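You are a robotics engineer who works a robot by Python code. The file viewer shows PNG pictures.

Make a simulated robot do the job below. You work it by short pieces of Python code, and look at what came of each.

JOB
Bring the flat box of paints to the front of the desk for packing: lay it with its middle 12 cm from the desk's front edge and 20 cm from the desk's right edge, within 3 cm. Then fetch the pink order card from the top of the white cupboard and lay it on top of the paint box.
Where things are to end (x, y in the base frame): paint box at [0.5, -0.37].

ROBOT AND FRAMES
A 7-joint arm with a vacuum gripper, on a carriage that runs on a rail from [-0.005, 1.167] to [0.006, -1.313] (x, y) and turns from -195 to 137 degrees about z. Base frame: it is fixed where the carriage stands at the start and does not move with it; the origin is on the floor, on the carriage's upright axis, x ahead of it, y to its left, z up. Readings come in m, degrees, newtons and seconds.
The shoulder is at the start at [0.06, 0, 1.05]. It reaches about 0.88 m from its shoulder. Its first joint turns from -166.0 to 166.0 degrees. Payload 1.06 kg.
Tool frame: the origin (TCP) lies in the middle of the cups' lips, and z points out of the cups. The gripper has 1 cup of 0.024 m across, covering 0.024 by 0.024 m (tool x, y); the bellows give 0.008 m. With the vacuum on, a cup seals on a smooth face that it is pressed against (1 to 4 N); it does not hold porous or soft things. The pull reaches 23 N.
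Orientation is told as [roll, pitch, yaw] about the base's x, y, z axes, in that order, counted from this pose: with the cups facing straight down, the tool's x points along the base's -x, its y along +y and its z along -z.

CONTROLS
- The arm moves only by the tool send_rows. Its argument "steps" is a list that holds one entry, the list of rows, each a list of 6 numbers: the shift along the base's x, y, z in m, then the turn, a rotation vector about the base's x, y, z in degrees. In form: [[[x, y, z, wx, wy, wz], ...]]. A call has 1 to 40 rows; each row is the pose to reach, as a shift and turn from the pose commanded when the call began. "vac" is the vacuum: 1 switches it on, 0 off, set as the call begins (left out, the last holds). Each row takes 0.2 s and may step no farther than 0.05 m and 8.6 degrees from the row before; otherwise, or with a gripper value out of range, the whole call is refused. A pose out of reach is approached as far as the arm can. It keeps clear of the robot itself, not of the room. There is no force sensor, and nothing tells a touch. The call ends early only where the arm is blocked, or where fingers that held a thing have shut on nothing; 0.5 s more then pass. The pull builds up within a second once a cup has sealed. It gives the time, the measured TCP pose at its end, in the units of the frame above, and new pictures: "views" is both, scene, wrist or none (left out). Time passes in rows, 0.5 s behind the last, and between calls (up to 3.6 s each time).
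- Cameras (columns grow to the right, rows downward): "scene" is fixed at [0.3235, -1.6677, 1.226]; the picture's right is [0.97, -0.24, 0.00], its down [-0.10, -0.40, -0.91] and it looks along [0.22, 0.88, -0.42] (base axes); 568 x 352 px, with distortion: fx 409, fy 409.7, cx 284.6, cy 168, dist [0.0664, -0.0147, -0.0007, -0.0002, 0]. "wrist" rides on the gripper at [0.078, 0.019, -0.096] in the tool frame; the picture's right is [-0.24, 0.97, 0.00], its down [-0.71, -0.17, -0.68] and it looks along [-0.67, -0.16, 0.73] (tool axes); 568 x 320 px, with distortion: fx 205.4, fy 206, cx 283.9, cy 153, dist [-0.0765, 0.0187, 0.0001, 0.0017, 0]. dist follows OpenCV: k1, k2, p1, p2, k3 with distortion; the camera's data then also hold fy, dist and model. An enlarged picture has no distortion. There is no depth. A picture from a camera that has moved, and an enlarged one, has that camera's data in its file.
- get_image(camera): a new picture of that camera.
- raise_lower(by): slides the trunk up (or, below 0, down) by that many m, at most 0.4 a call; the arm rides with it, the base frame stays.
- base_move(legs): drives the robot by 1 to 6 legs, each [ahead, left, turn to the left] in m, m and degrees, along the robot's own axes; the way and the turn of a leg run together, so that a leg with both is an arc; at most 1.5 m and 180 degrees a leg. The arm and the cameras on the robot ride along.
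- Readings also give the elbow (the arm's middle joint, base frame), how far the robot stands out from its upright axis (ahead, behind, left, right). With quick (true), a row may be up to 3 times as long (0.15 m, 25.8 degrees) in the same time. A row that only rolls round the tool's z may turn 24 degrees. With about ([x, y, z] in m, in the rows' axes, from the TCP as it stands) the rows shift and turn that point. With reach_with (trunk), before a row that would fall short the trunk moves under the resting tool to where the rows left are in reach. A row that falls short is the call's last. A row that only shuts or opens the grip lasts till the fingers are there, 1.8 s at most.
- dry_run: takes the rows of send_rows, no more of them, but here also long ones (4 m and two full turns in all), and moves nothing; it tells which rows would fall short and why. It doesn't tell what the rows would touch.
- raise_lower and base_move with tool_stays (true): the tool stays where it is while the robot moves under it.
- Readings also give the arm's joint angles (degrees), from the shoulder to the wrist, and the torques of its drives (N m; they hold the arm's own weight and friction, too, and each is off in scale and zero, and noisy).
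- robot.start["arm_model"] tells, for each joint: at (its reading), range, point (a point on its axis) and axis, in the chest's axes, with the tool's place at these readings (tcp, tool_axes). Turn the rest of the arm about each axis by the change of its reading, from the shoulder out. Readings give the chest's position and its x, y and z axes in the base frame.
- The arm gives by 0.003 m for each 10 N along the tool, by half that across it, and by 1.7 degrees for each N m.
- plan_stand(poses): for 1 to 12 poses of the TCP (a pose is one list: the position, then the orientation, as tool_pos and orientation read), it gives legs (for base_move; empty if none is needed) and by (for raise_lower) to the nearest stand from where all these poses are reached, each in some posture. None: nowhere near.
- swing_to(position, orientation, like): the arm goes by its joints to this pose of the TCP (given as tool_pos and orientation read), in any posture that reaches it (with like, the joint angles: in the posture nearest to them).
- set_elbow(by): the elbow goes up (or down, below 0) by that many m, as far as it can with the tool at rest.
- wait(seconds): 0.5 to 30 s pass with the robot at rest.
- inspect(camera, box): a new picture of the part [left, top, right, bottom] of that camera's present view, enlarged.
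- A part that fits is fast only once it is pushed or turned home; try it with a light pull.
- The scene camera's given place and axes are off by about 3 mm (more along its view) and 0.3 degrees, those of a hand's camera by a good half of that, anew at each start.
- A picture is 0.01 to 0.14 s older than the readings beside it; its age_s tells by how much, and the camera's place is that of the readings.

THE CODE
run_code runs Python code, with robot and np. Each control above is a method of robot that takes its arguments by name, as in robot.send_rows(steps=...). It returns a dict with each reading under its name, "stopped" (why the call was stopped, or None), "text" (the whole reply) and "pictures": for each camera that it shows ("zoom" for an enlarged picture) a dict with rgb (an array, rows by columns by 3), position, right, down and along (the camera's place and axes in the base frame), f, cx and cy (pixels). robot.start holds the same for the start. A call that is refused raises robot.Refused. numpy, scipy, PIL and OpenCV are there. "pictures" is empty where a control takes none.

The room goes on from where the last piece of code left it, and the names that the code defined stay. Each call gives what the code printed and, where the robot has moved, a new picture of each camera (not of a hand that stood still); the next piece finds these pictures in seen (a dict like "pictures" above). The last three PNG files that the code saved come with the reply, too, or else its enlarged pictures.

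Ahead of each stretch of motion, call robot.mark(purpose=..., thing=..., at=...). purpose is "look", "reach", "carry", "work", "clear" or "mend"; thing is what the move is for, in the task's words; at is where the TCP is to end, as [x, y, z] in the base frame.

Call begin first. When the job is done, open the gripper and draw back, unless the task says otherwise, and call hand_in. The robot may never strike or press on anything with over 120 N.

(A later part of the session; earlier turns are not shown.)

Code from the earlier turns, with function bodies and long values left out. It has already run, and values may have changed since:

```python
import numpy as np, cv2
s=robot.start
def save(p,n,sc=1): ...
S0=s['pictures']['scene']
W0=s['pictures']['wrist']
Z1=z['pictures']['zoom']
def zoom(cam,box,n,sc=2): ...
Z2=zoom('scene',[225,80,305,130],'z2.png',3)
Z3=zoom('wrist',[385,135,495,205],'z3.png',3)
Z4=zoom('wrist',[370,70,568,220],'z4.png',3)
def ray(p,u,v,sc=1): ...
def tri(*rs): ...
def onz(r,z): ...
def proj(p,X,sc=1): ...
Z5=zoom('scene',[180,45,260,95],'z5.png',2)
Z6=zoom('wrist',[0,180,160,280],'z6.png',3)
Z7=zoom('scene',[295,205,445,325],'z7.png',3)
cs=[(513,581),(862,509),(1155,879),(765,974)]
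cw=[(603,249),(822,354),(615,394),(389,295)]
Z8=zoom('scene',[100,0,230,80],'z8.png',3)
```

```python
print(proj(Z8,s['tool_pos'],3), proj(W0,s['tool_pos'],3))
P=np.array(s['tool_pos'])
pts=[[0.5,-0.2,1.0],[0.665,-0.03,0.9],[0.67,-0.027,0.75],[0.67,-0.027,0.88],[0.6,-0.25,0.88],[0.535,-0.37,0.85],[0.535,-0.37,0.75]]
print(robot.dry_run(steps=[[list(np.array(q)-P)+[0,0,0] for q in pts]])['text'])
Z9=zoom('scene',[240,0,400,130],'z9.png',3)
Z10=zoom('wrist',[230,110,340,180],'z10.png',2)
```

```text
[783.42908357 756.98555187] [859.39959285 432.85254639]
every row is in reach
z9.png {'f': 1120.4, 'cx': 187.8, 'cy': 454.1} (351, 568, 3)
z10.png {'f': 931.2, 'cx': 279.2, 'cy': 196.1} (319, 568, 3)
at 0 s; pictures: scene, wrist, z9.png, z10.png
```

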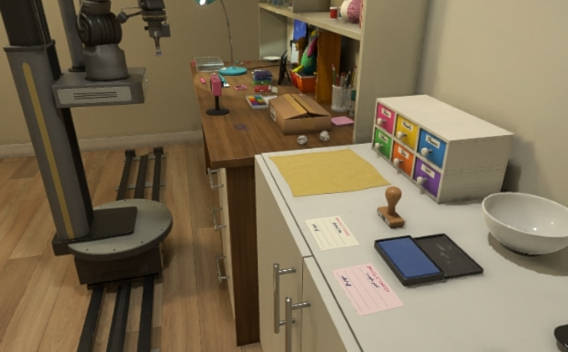

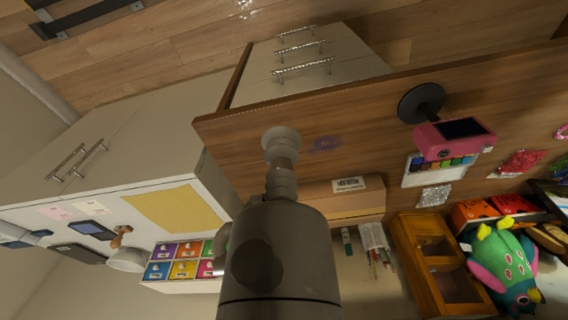

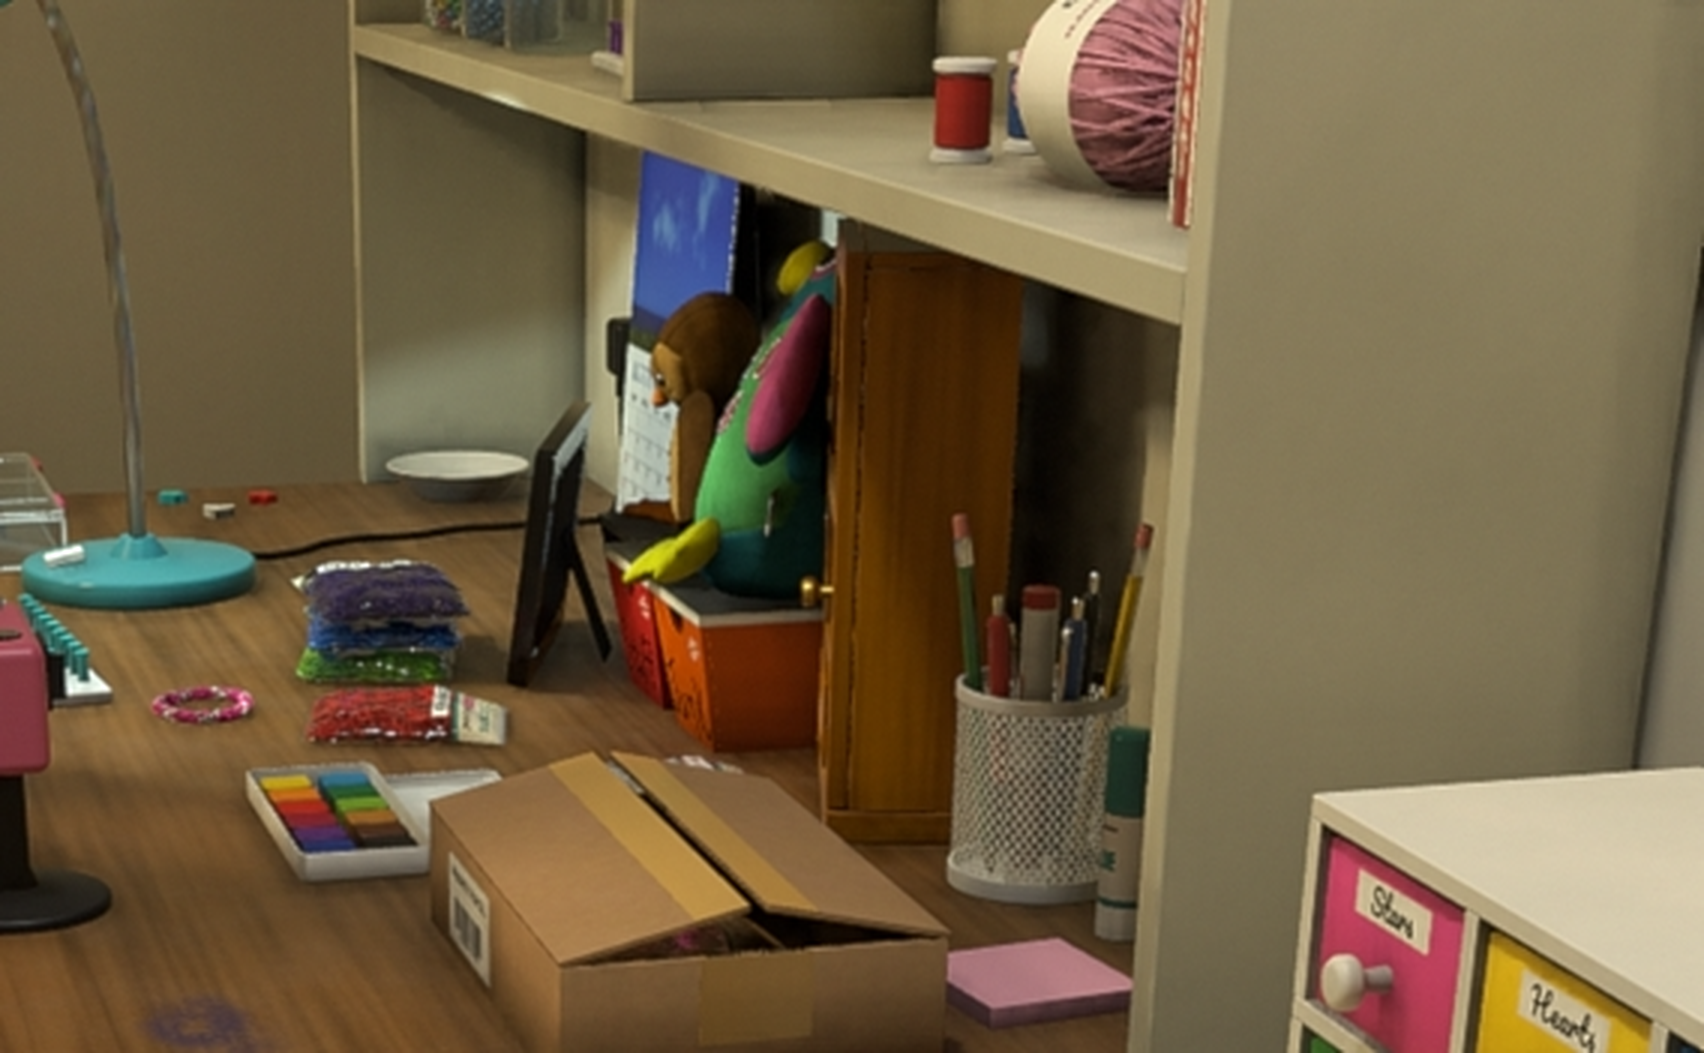

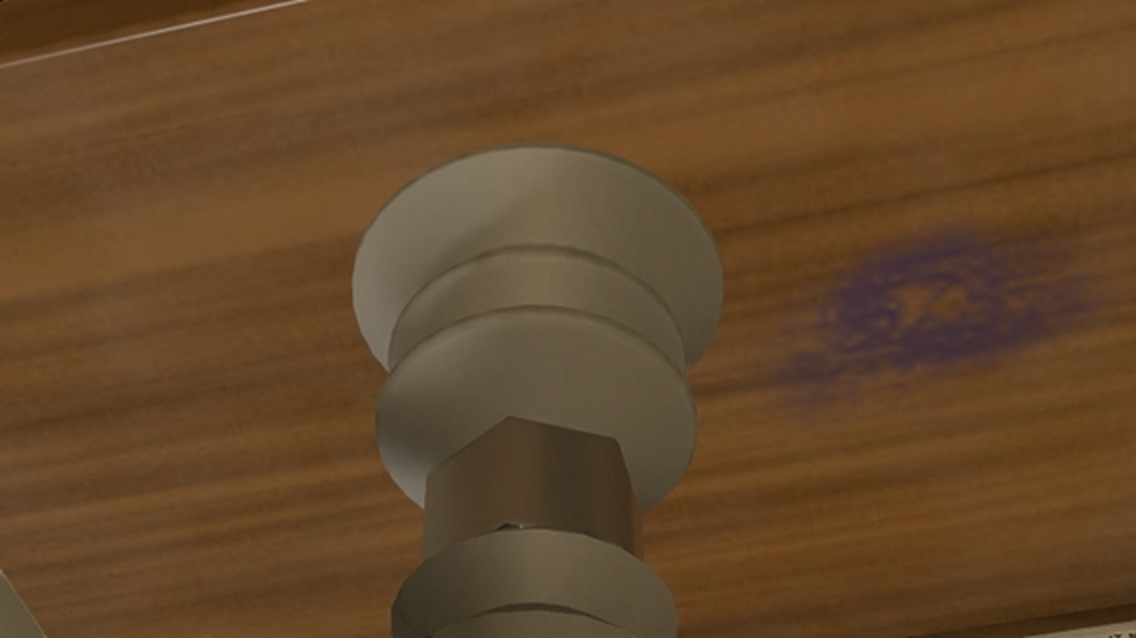

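```python
from scipy.interpolate import make_interp_spline
from scipy.special import comb
CMD=np.array([0.2648,-0.3376,1.0085])
def bez(pts,n=400):
    pts=np.array(pts,float);k=len(pts)-1;t=np.linspace(0,1,n)[:,None]
    return sum(comb(k,i)*t**i*(1-t)**(k-i)*pts[i] for i in range(k+1))
def timed(curve,vmax=0.045,nmin=2):
    L=np.r_[0,np.cumsum(np.linalg.norm(np.diff(curve,axis=0),axis=1))]
    n=max(nmin,int(np.ceil(1.5*L[-1]/vmax)))
    t=np.arange(1,n+1)/n;u=(3*t**2-2*t**3)
    return np.stack([np.interp(u*L[-1],L,curve[:,i]) for i in range(3)],1),u
def go(ctrl,vmax=0.045,rot=(0,0,0),nmin=2,**kw):
    global CMD
    pts,u=timed(bez([CMD]+list(ctrl)),vmax,nmin)
    rows=[[float(x) for x in list(q-CMD)+list(np.array(rot)*a)] for q,a in zip(pts,u)]
    r=robot.send_rows(steps=[rows],**kw)
    CMD=pts[-1].copy()
    print(r['text'],'\nstopped',r['stopped'],'CMD',CMD)
    return r
ctrl=[[0.5,-0.17,1.01],[0.668,-0.027,0.99],[0.668,-0.027,0.83]]
print(timed(bez([CMD]+ctrl))[0].round(3))
robot.mark(purpose='reach',thing='paint box',at=[0.668,-0.027,0.752])
r1=go(ctrl,views='both')
W1=r1['pictures']['wrist'];S1=r1['pictures']['scene']
save(W1,'w1.png',3)
Z11=zoom('scene',[225,65,315,120],'z11.png',3)
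Z12=zoom('wrist',[170,10,390,150],'z12.png',3)
```

```text
[[ 0.268 -0.335  1.009]
 [ 0.278 -0.328  1.009]
 [ 0.294 -0.317  1.009]
 [ 0.315 -0.302  1.008]
 [ 0.34  -0.283  1.008]
 [ 0.368 -0.262  1.007]
 [ 0.4   -0.239  1.006]
 [ 0.433 -0.214  1.003]
 [ 0.467 -0.188  0.999]
 [ 0.502 -0.161  0.994]
 [ 0.536 -0.134  0.986]
 [ 0.569 -0.108  0.974]
 [ 0.599 -0.084  0.959]
 [ 0.625 -0.063  0.94 ]
 [ 0.645 -0.046  0.916]
 [ 0.658 -0.035  0.89 ]
 [ 0.665 -0.03   0.866]
 [ 0.667 -0.028  0.847]
 [ 0.668 -0.027  0.834]
 [ 0.668 -0.027  0.83 ]]
time_s: 4.4
tool_pos: [0.6688, -0.0282, 0.8303]
orientation: [-0.1, 0.0, 0.0]
joint angles: [6.8, 58.4, 7.5, 66.0, -7.7, 56.0, 1.5]
joint torques: [0.15, -20.03, 0.81, -4.67, -0.06, -0.19, -0.06]
elbow: [0.3612, -0.0341, 1.1914]
joints allow a turn about the tool's z of: [200.0, -190.0]
trunk travel left (down, up): [-0.457, 0.133]
robot x, y, heading: [0.0008, 0.0023, -0.0]
stands out: [0.713, 0.223, 1.378, 1.523]
chest position: [-0.0009, 0.0002, 1.0505]
chest axes: [[1.0, 0.0, -0.0001], [0.0, 1.0, 0.0], [0.0001, 0.0, 1.0]] 
stopped None CMD [ 0.668 -0.027  0.83 ]
z11.png {'f': 2587.0, 'cx': 376.0, 'cy': 650.3} (351, 568, 3)
z12.png {'f': 443.0, 'cx': 294.4, 'cy': 325.5} (319, 568, 3)
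at 4 s; pictures: scene, wrist, w1.png, z11.png, z12.png
```

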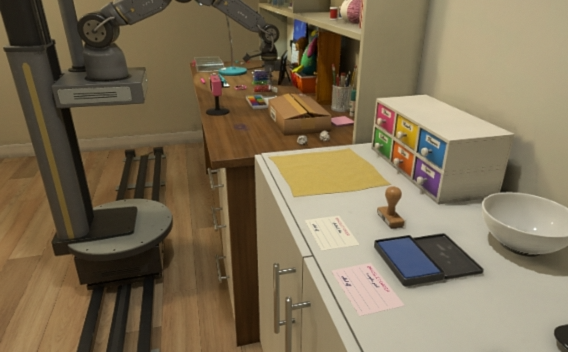

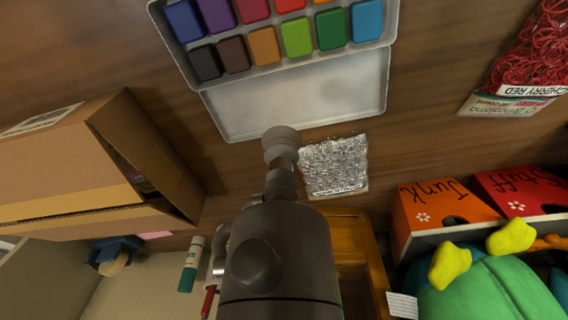

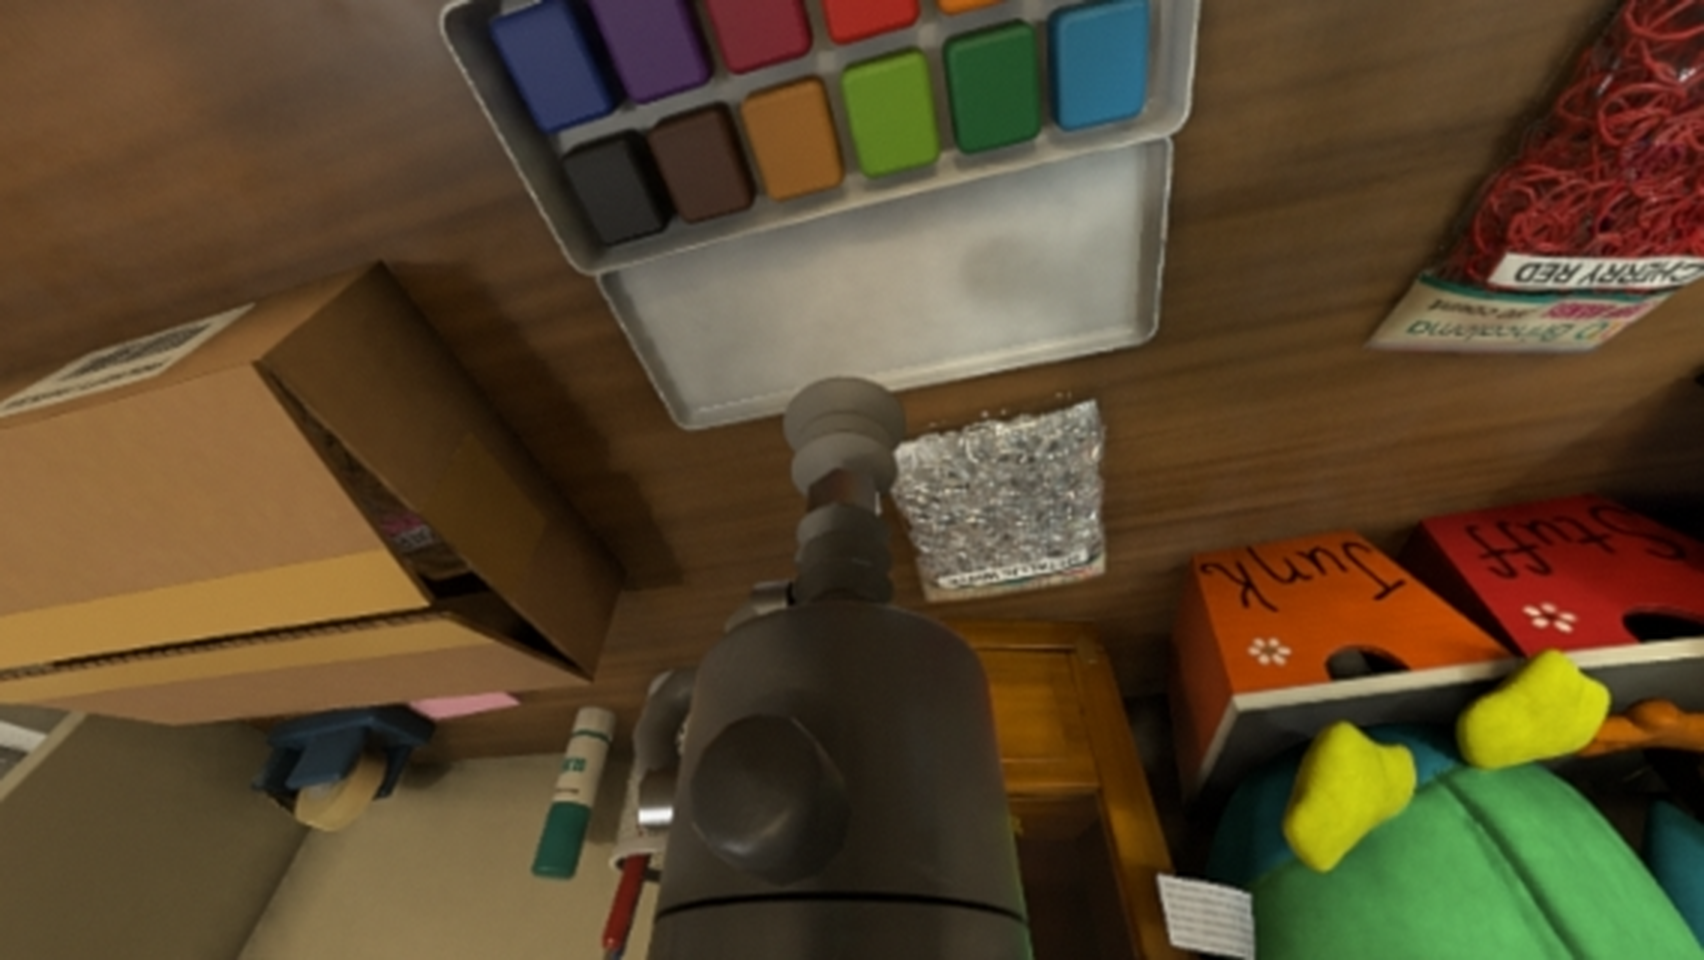

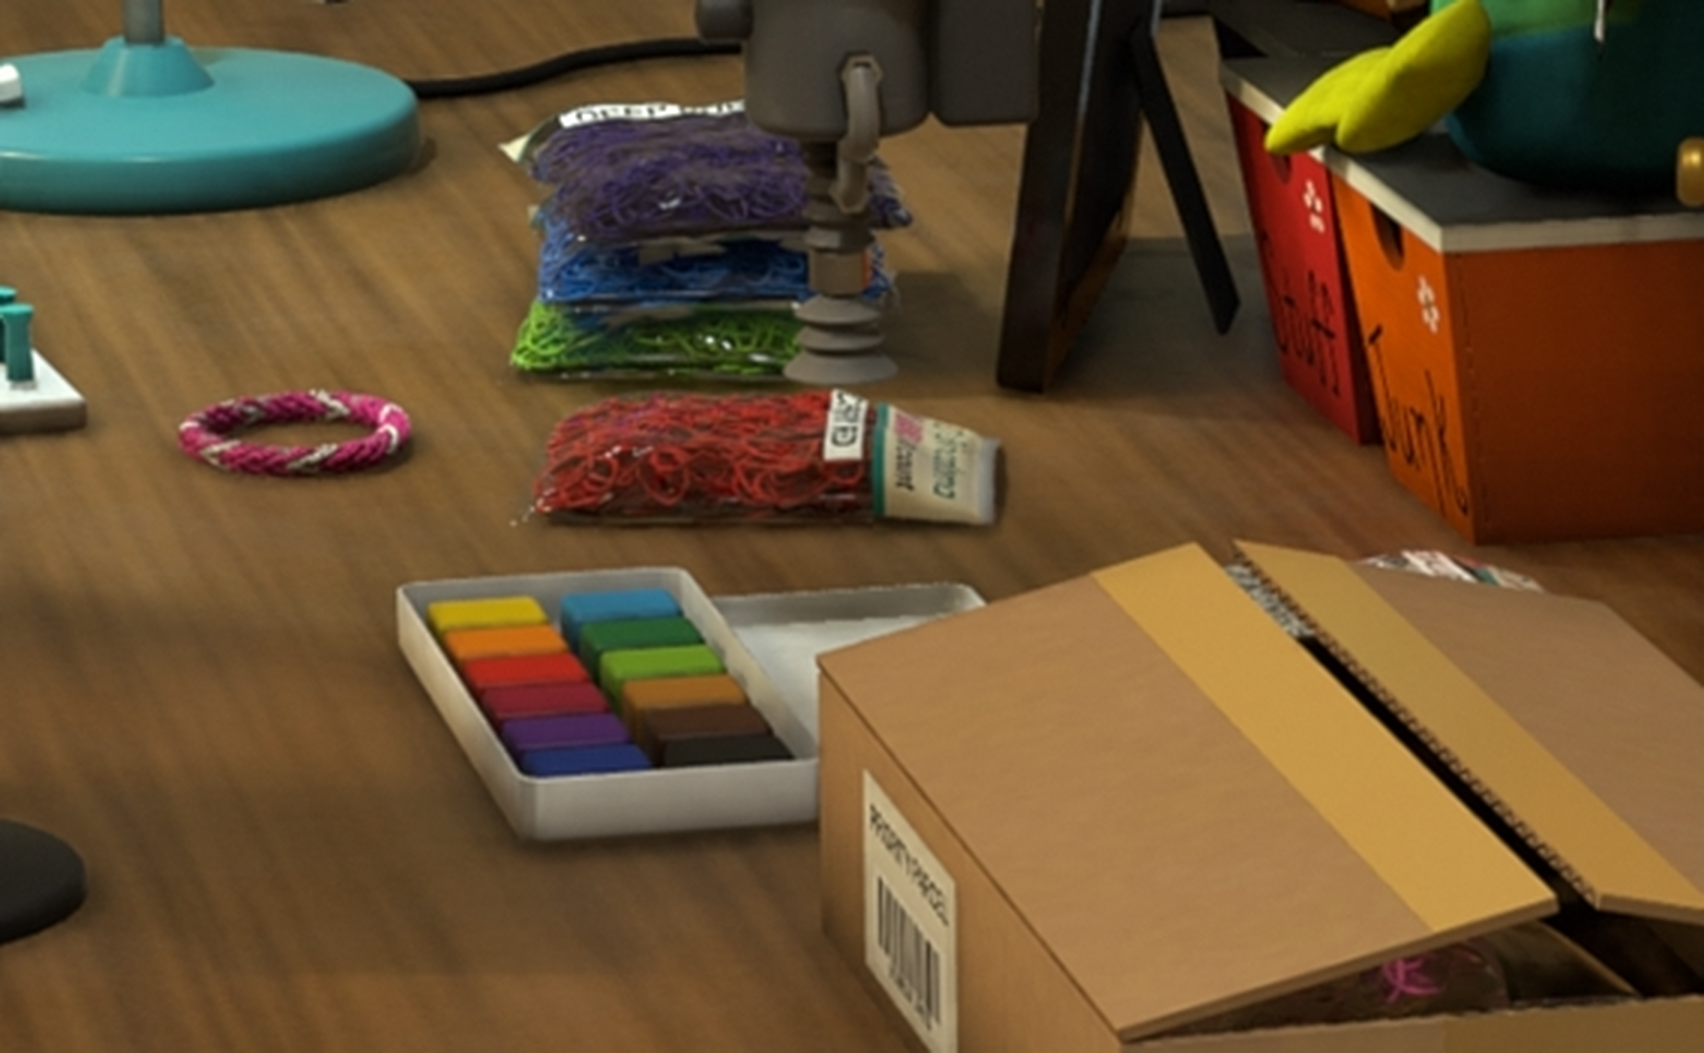

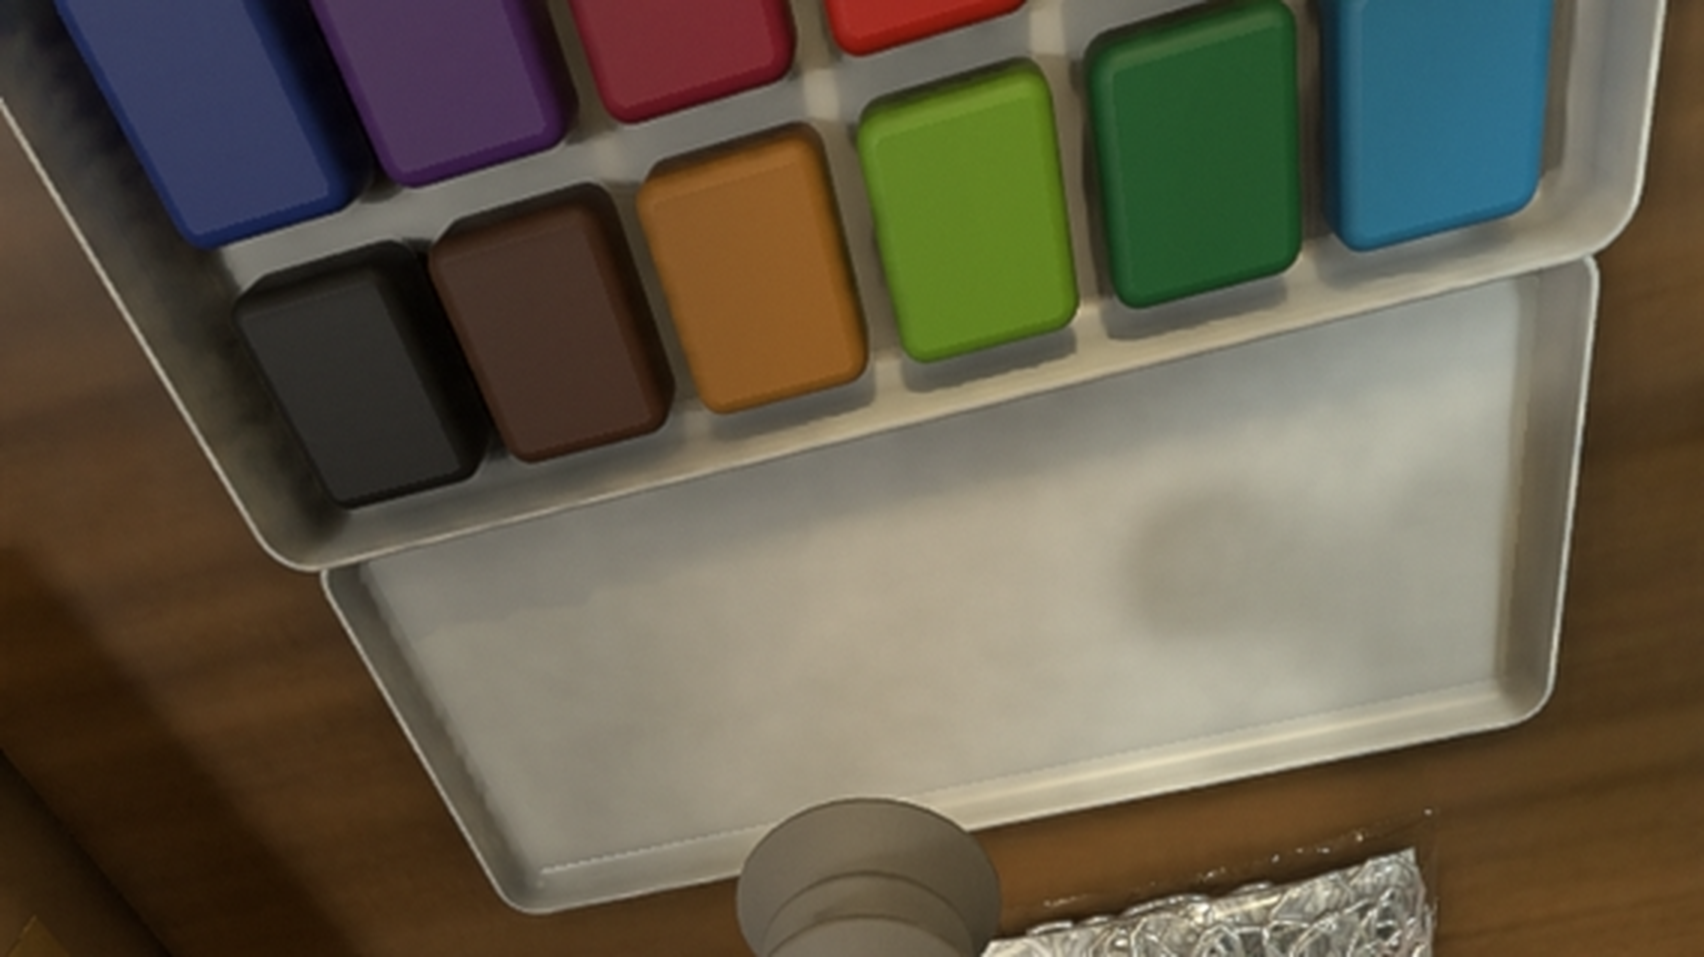

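```python
from scipy.optimize import least_squares
from scipy.spatial.transform import Rotation as R
# obs: (pic, cam 's' or wrist-stop idx, u,v,sc)
PTS={
'lblue':[(Z2,'s',698,348,3),(Z3,0,1205,345,3),(Z12,1,1443,95,3)],
'lgreen':[(Z2,'s',745,412,3),(Z3,0,908,388,3),(Z12,1,968,218,3)],
'brown':[(Z2,'s',790,478,3),(Z3,0,615,435,3),(Z12,1,548,338,3)],
'rim_fb':[(Z2,'s',765,310,3),(Z3,0,1300,405,3),(Z12,1,1620,232,3)],
'rim_nb':[(Z3,0,370,535,3),(Z12,1,290,566,3)],
'rim_nf':[(Z2,'s',595,543,3),(Z3,0,425,318,3),(W1,1,446,14,3)],
'lid_fb':[(Z2,'s',1085,328,3),(Z3,0,1135,595,3),(Z12,1,1540,712,3)],
'lid_nb':[(Z3,0,300,706,3),(Z12,1,522,910,3)],
'parcel_top':[(Z2,'s',920,408,3),(Z4,0,395,745,3),(W1,1,255,363,3)],
'parcel_bot':[(Z2,'s',925,712,3),(Z4,0,350,643,3),(W1,1,381,261,3)],
'desk':[(Z1,'s',197,650,2),(W0,0,578,372,3)],
'bagcorner':[(Z2,'s',1118,262,3),(Z3,0,1486,586,3),(W1,1,1368,346,3)],
'REC':[(Z5,'s',510,472,2),(Z3,0,884,256,3)],
}
for i,(a,b) in enumerate(zip(cs,cw)): PTS['card%d'%i]=[(Z7,'s',*a,3),(Z6,0,*b,3)]
TCPS=[np.array(s['tool_pos']),np.array(r1['tool_pos'])]
TOBS=[(0,Z8,'s',766,728,3),(1,Z11,'s',841,371,3),(0,Z10,0,538,285,2),(1,Z12,1,869,900,3)]
def corr(p,c,x):
    q=dict(p)
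    if c=='s': t=x[0:3];w=x[3:6]
    else:
        t=x[6:9].copy();w=x[9:12].copy()
        if c is not None: t=t+x[12+6*c:15+6*c];w=w+x[15+6*c:18+6*c]
    Rm=R.from_rotvec(w).as_matrix()
    q['position']=np.array(p['position'])+t
    for k in('right','down','along'): q[k]=Rm@np.array(p[k])
    return q
def BA():
    n=len(TCPS);o=12+6*n;names=list(PTS)
    x0=np.r_[np.zeros(o),np.concatenate([tri(*[ray(p,u,v,sc) for p,c,u,v,sc in PTS[k]])[0] for k in names])]
    sig=np.r_[[.003,.006,.003],[.0052]*3,[.002]*3,[.003]*3,np.tile([.0007]*3+[.0015]*3,n)]
    def res(x):
        r=list(x[:o]/sig)
        for i,k in enumerate(names):
            for p,c,u,v,sc in PTS[k]: r+=list((proj(corr(p,c,x),x[o+3*i:o+3*i+3],sc)-[u,v])/3.0)
        for j,p,c,u,v,sc in TOBS: r+=list((proj(corr(p,c,x),TCPS[j]+x[12+6*j:15+6*j],sc)-[u,v])/3.0)
        return np.array(r)
    sol=least_squares(res,x0,x_scale=0.001,loss='soft_l1',f_scale=1.5)
    x=sol.x;print('cost',sol.cost);print((x[:o].reshape(-1,6)*[1000,1000,1000,57.3,57.3,57.3]).round(2))
    out={k:x[o+3*i:o+3*i+3] for i,k in enumerate(names)}
    for k in out: print(k,out[k].round(4))
    return x,out
X,OUT=BA()
```

```text
cost 15.933318968044528
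[[ 1.11  0.15 -2.01 -0.19  0.07 -0.09]
 [ 1.01  2.44  2.47 -0.03 -0.1   0.01]
 [-0.1   0.06  0.17  0.02  0.05  0.03]
 [ 0.04 -0.07 -0.07 -0.03 -0.09 -0.02]]
lblue [0.6311 0.0425 0.7623]
lgreen [ 0.6307 -0.0078  0.7625]
brown [ 0.6311 -0.0579  0.7628]
rim_fb [0.6483 0.0612 0.7653]
rim_nb [ 0.6484 -0.1005  0.7655]
rim_nf [ 0.5848 -0.1008  0.7653]
lid_fb [0.7163 0.0617 0.7568]
lid_nb [ 0.7155 -0.1002  0.7576]
parcel_top [ 0.6331 -0.1707  0.8066]
parcel_bot [ 0.6332 -0.1707  0.7501]
desk [ 0.3831 -0.567   0.747 ]
bagcorner [0.7419 0.1407 0.7494]
REC [ 0.4459 -0.1285  0.8856]
card0 [ 0.534 -1.149  0.779]
card1 [ 0.6076 -1.145   0.779 ]
card2 [ 0.6134 -1.2496  0.7787]
card3 [ 0.5402 -1.2536  0.7785]
at 4 s; pictures: none, as the robot has not moved
```

```python
robot.mark(purpose='reach',thing='paint box',at=[0.669,-0.019,0.746])
r2=go([[0.669,-0.019,0.80],[0.669,-0.019,0.78],[0.669,-0.019,0.746]],vmax=0.018,vac=1,views='both')
Z13=zoom('scene',[235,80,305,124],'z13.png',3)
Z14=zoom('wrist',[130,40,440,215],'z14.png',3)
```

```text
time_s: 6.5
tool_pos: [0.6683, -0.0202, 0.7481]
orientation: [-0.1, 0.0, 0.0]
joint angles: [5.4, 67.7, 6.6, 62.8, -8.1, 49.9, 2.3]
joint torques: [0.79, -18.28, 0.25, -3.44, -0.21, -0.4, -0.06]
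elbow: [0.3803, -0.0279, 1.1443]
joints allow a turn about the tool's z of: [190.0, -200.0]
trunk travel left (down, up): [-0.457, 0.133]
robot x, y, heading: [0.0008, 0.0023, -0.0]
stands out: [0.715, 0.223, 1.378, 1.523]
chest position: [-0.0014, 0.0002, 1.0505]
chest axes: [[1.0, 0.0, 0.0004], [0.0, 1.0, 0.0], [-0.0004, 0.0, 1.0]] 
stopped None CMD [ 0.669 -0.019  0.746]
z13.png {'f': 3282.5, 'cx': 400.7, 'cy': 702.6} (351, 568, 3)
z14.png {'f': 354.7, 'cx': 283.3, 'cy': 206.8} (319, 568, 3)
at 6 s; pictures: scene, wrist, z13.png, z14.png
```

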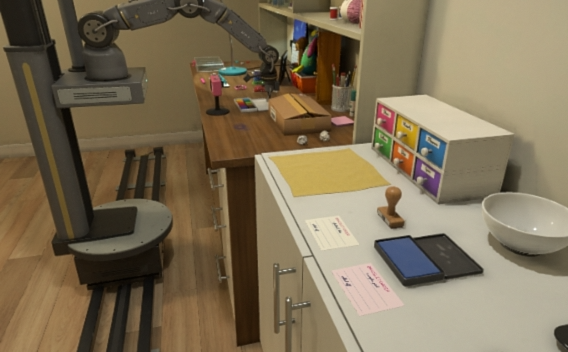

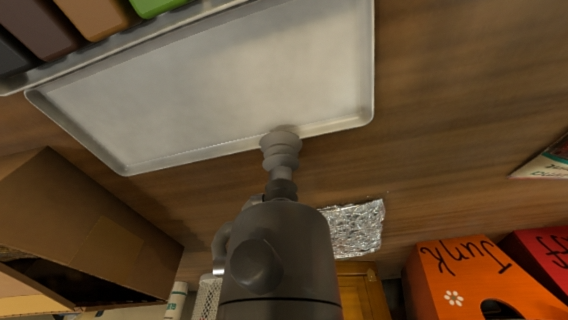

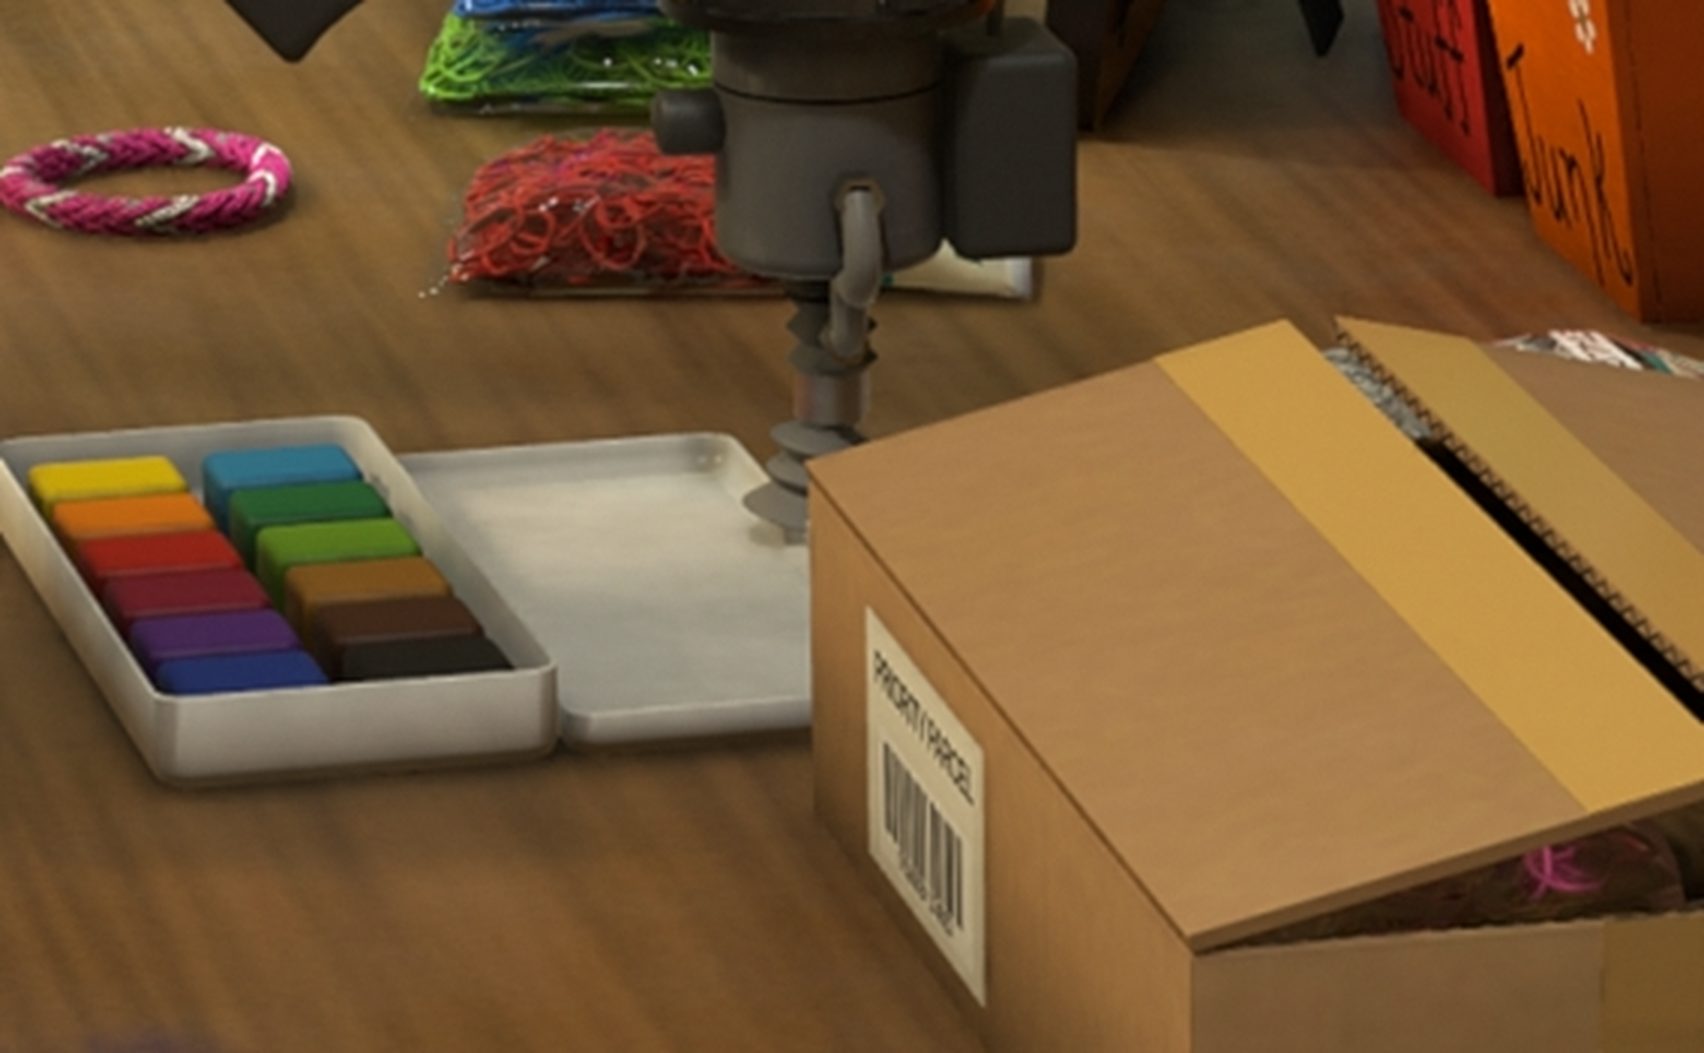

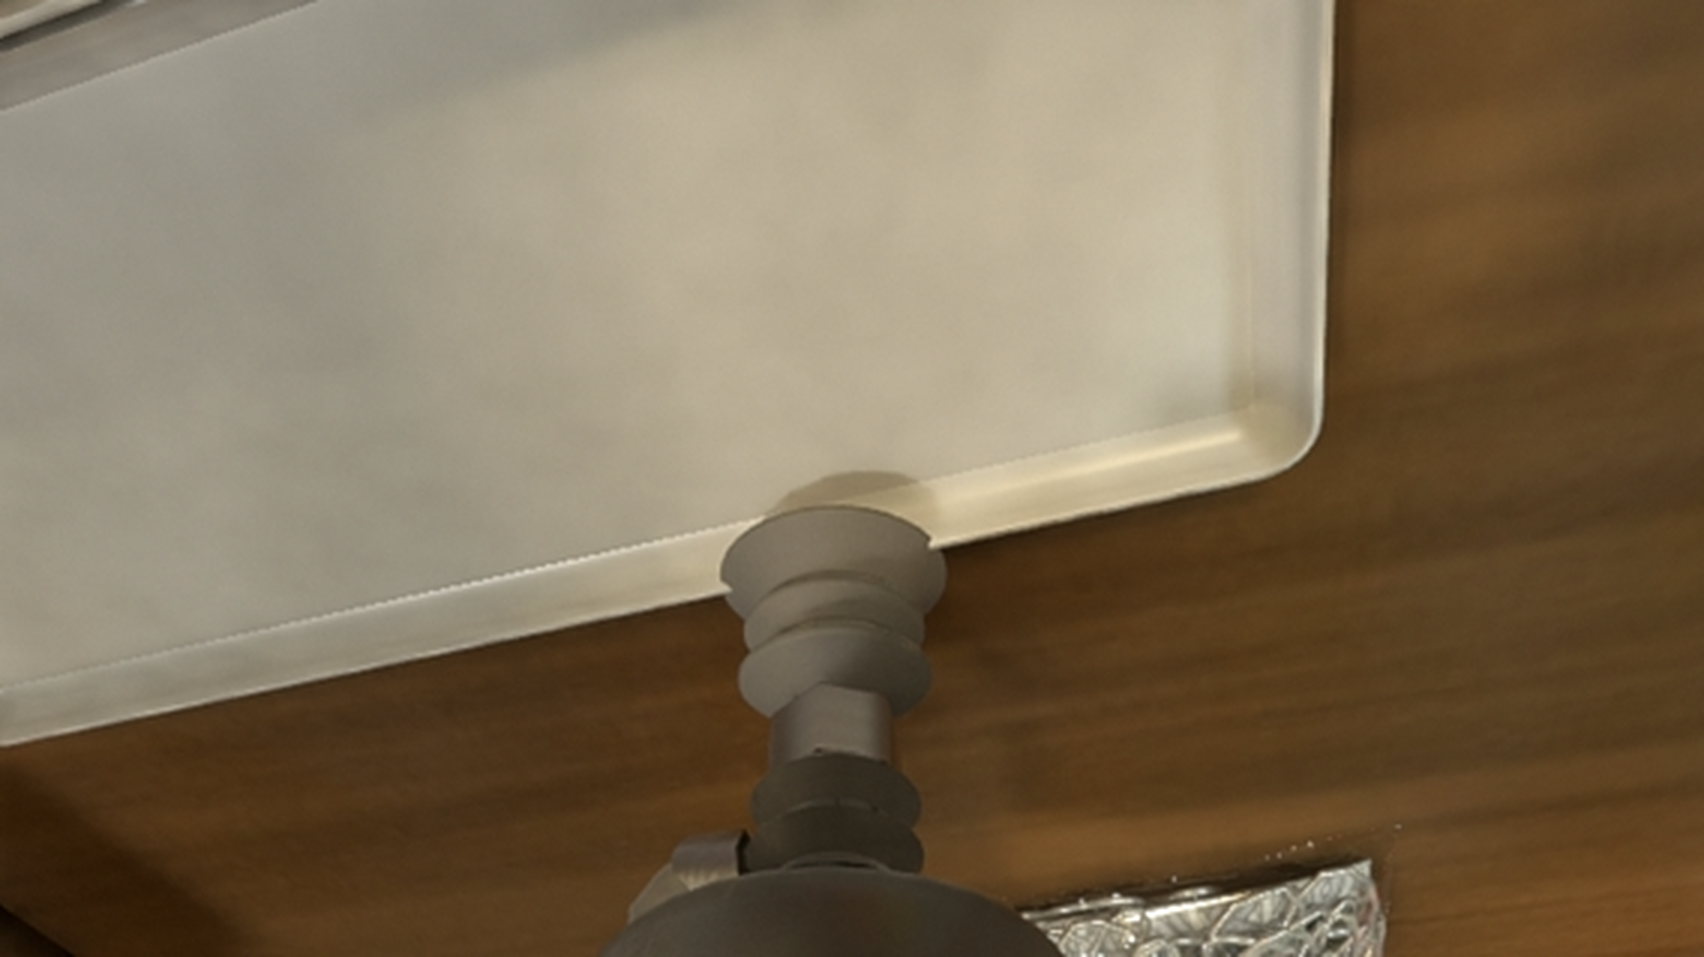

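```python
save(r2['pictures']['wrist'],'w2a.png',2)
g=robot.get_image(camera='wrist');print(g['text']);W2=g['pictures']['wrist'];save(W2,'w2.png',3)
Z15=zoom('scene',[215,80,295,130],'z15.png',3)
```

```text
taken
z15.png {'f': 2887.3, 'cx': 492.3, 'cy': 618.0} (351, 568, 3)
at 6 s; pictures: w2a.png, w2.png, z15.png
```

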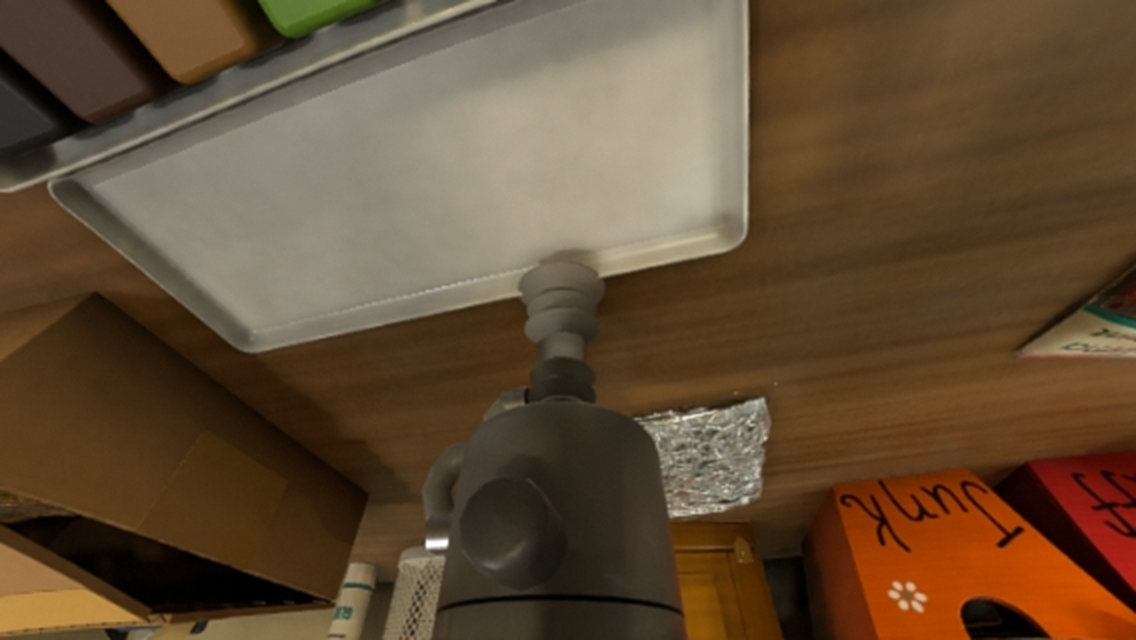

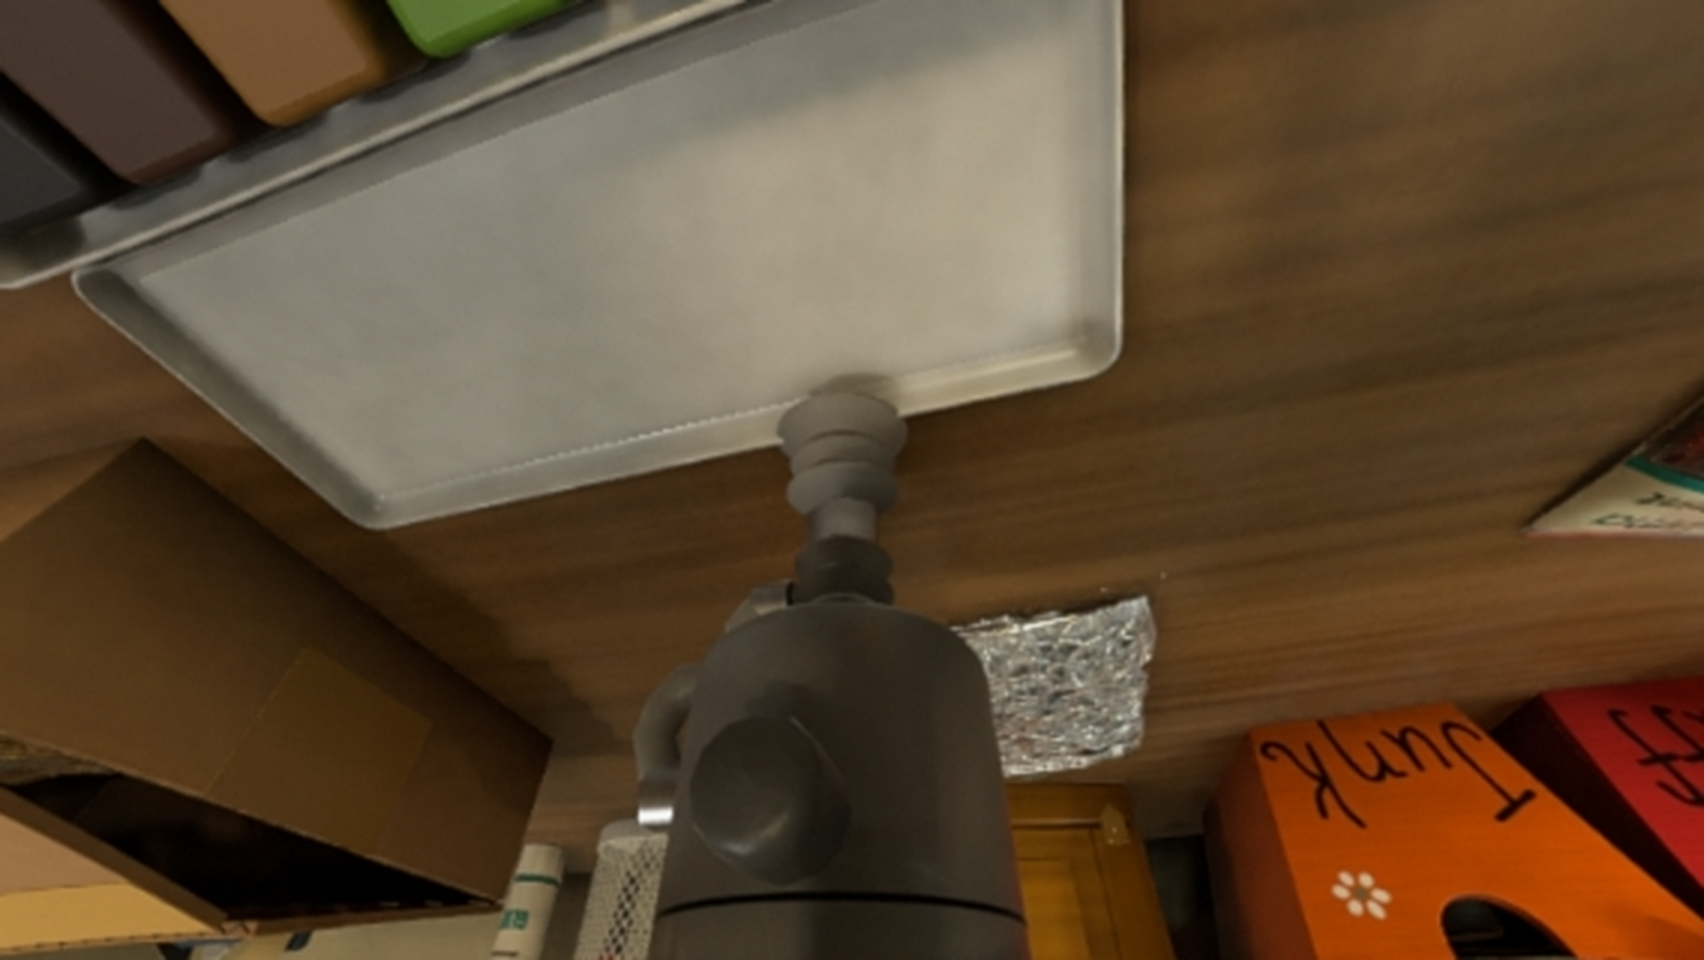

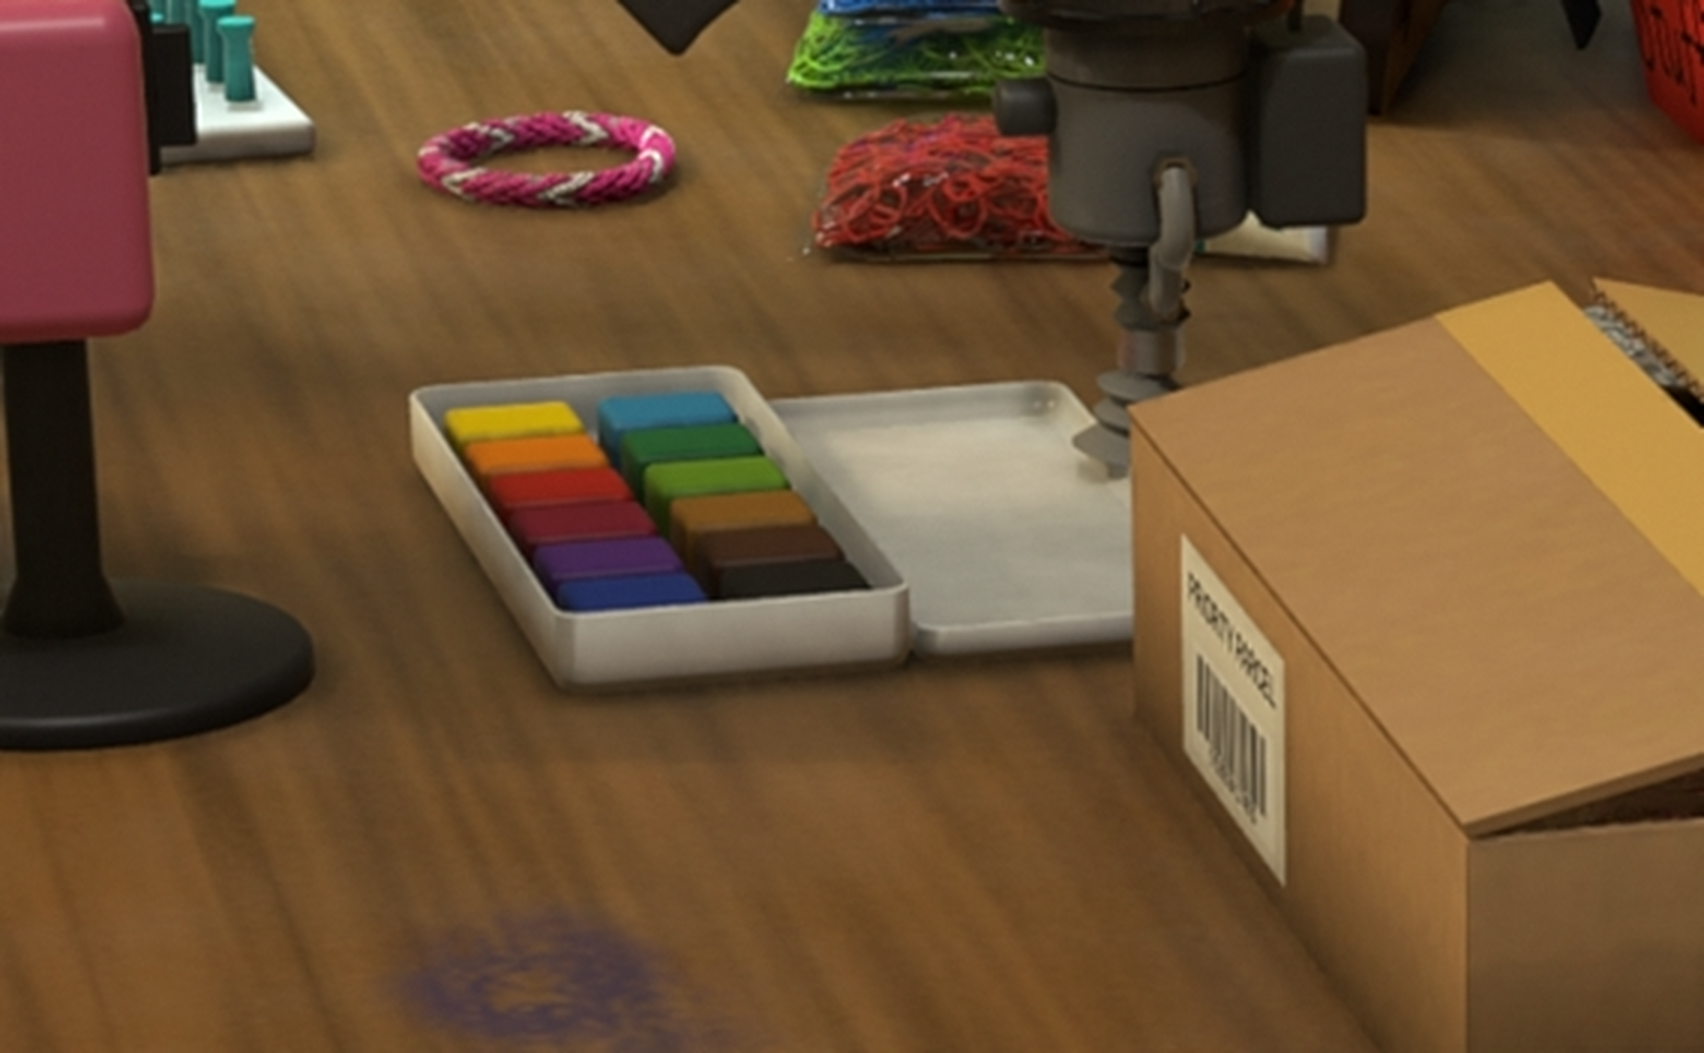

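```python
def cS(p): return corr(p,'s',X)
def cW(p): return corr(p,None,X)
print('lid_fb',onz(ray(cW(W2),1110,368,3),0.757),onz(ray(cS(Z15),1058,383,3),0.757),tri(ray(cW(W2),1110,368,3),ray(cS(Z15),1058,383,3)))
print('lid_nb',onz(ray(cW(W2),370,527,3),0.757))
print('lid_nf',onz(ray(cW(W2),75,280,3),0.757),onz(ray(cS(Z15),922,628,3),0.757),tri(ray(cW(W2),75,280,3),ray(cS(Z15),922,628,3)))
for n,q in dict(nf=(565,616),ff=(415,391),fb=(735,368),nb=(905,587)).items(): print('rim',n,onz(ray(cS(Z15),*q,3),0.7653))
print('parcel bot',onz(ray(cW(W2),142,438,3),0.75),'bag',onz(ray(cW(W2),1527,530,3),0.7494))
for z in [0.748,0.752,0.756,0.758]: print(z,proj(cW(Z14),[0.6683,-0.0202,z],3))
```

```text
lid_fb [0.6607 0.0318 0.757 ] [0.6595 0.0299 0.757 ] (array([0.6602, 0.0317, 0.7568]), [0.0005, 0.0005])
lid_nb [ 0.6658 -0.131   0.757 ]
lid_nf [ 0.6014 -0.1329  0.757 ] [ 0.6007 -0.1326  0.757 ] (array([ 0.6011, -0.1326,  0.7571]), [0.0004, 0.0004])
rim nf [ 0.5338 -0.1365  0.7653]
rim ff [0.5279 0.0251 0.7653]
rim fb [0.5927 0.0268 0.7653]
rim nb [ 0.5976 -0.1334  0.7653]
parcel bot [ 0.634  -0.1714  0.75  ] bag [0.7434 0.1443 0.7494]
0.748 [819.08205174 554.79831095]
0.752 [818.30386604 576.87468037]
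0.756 [817.48808624 600.01755764]
0.758 [817.06523682 612.01338334]
at 6 s; pictures: none, as the robot has not moved
```

```python
robot.mark(purpose='mend',thing='paint box',at=[0.618,-0.052,0.772])
r3=go([[0.669,-0.019,0.80],[0.618,-0.051,0.805],[0.618,-0.051,0.772]],vmax=0.025,vac=0,views='both')
W3=r3['pictures']['wrist'];save(W3,'w3.png',3)
Z16=zoom('scene',[215,80,295,130],'z16.png',3)
```

```text
time_s: 8.3
tool_pos: [0.6176, -0.0503, 0.7717]
orientation: [-0.1, 0.0, 0.0]
joint angles: [10.6, 57.1, 8.0, 80.7, -10.0, 42.9, 1.2]
joint torques: [-0.37, -19.32, 0.99, -4.19, -0.04, -0.02, 0.03]
elbow: [0.3528, -0.0489, 1.201]
joints allow a turn about the tool's z of: [210.0, -200.0]
trunk travel left (down, up): [-0.457, 0.133]
robot x, y, heading: [0.0008, 0.0023, -0.0]
stands out: [0.664, 0.223, 1.378, 1.523]
chest position: [-0.0009, 0.0002, 1.0508]
chest axes: [[1.0, 0.0, -0.0001], [0.0, 1.0, 0.0], [0.0001, 0.0, 1.0]] 
stopped None CMD [ 0.618 -0.051  0.772]
z16.png {'f': 2887.3, 'cx': 492.3, 'cy': 618.0} (351, 568, 3)
at 8 s; pictures: scene, wrist, w3.png, z16.png
```

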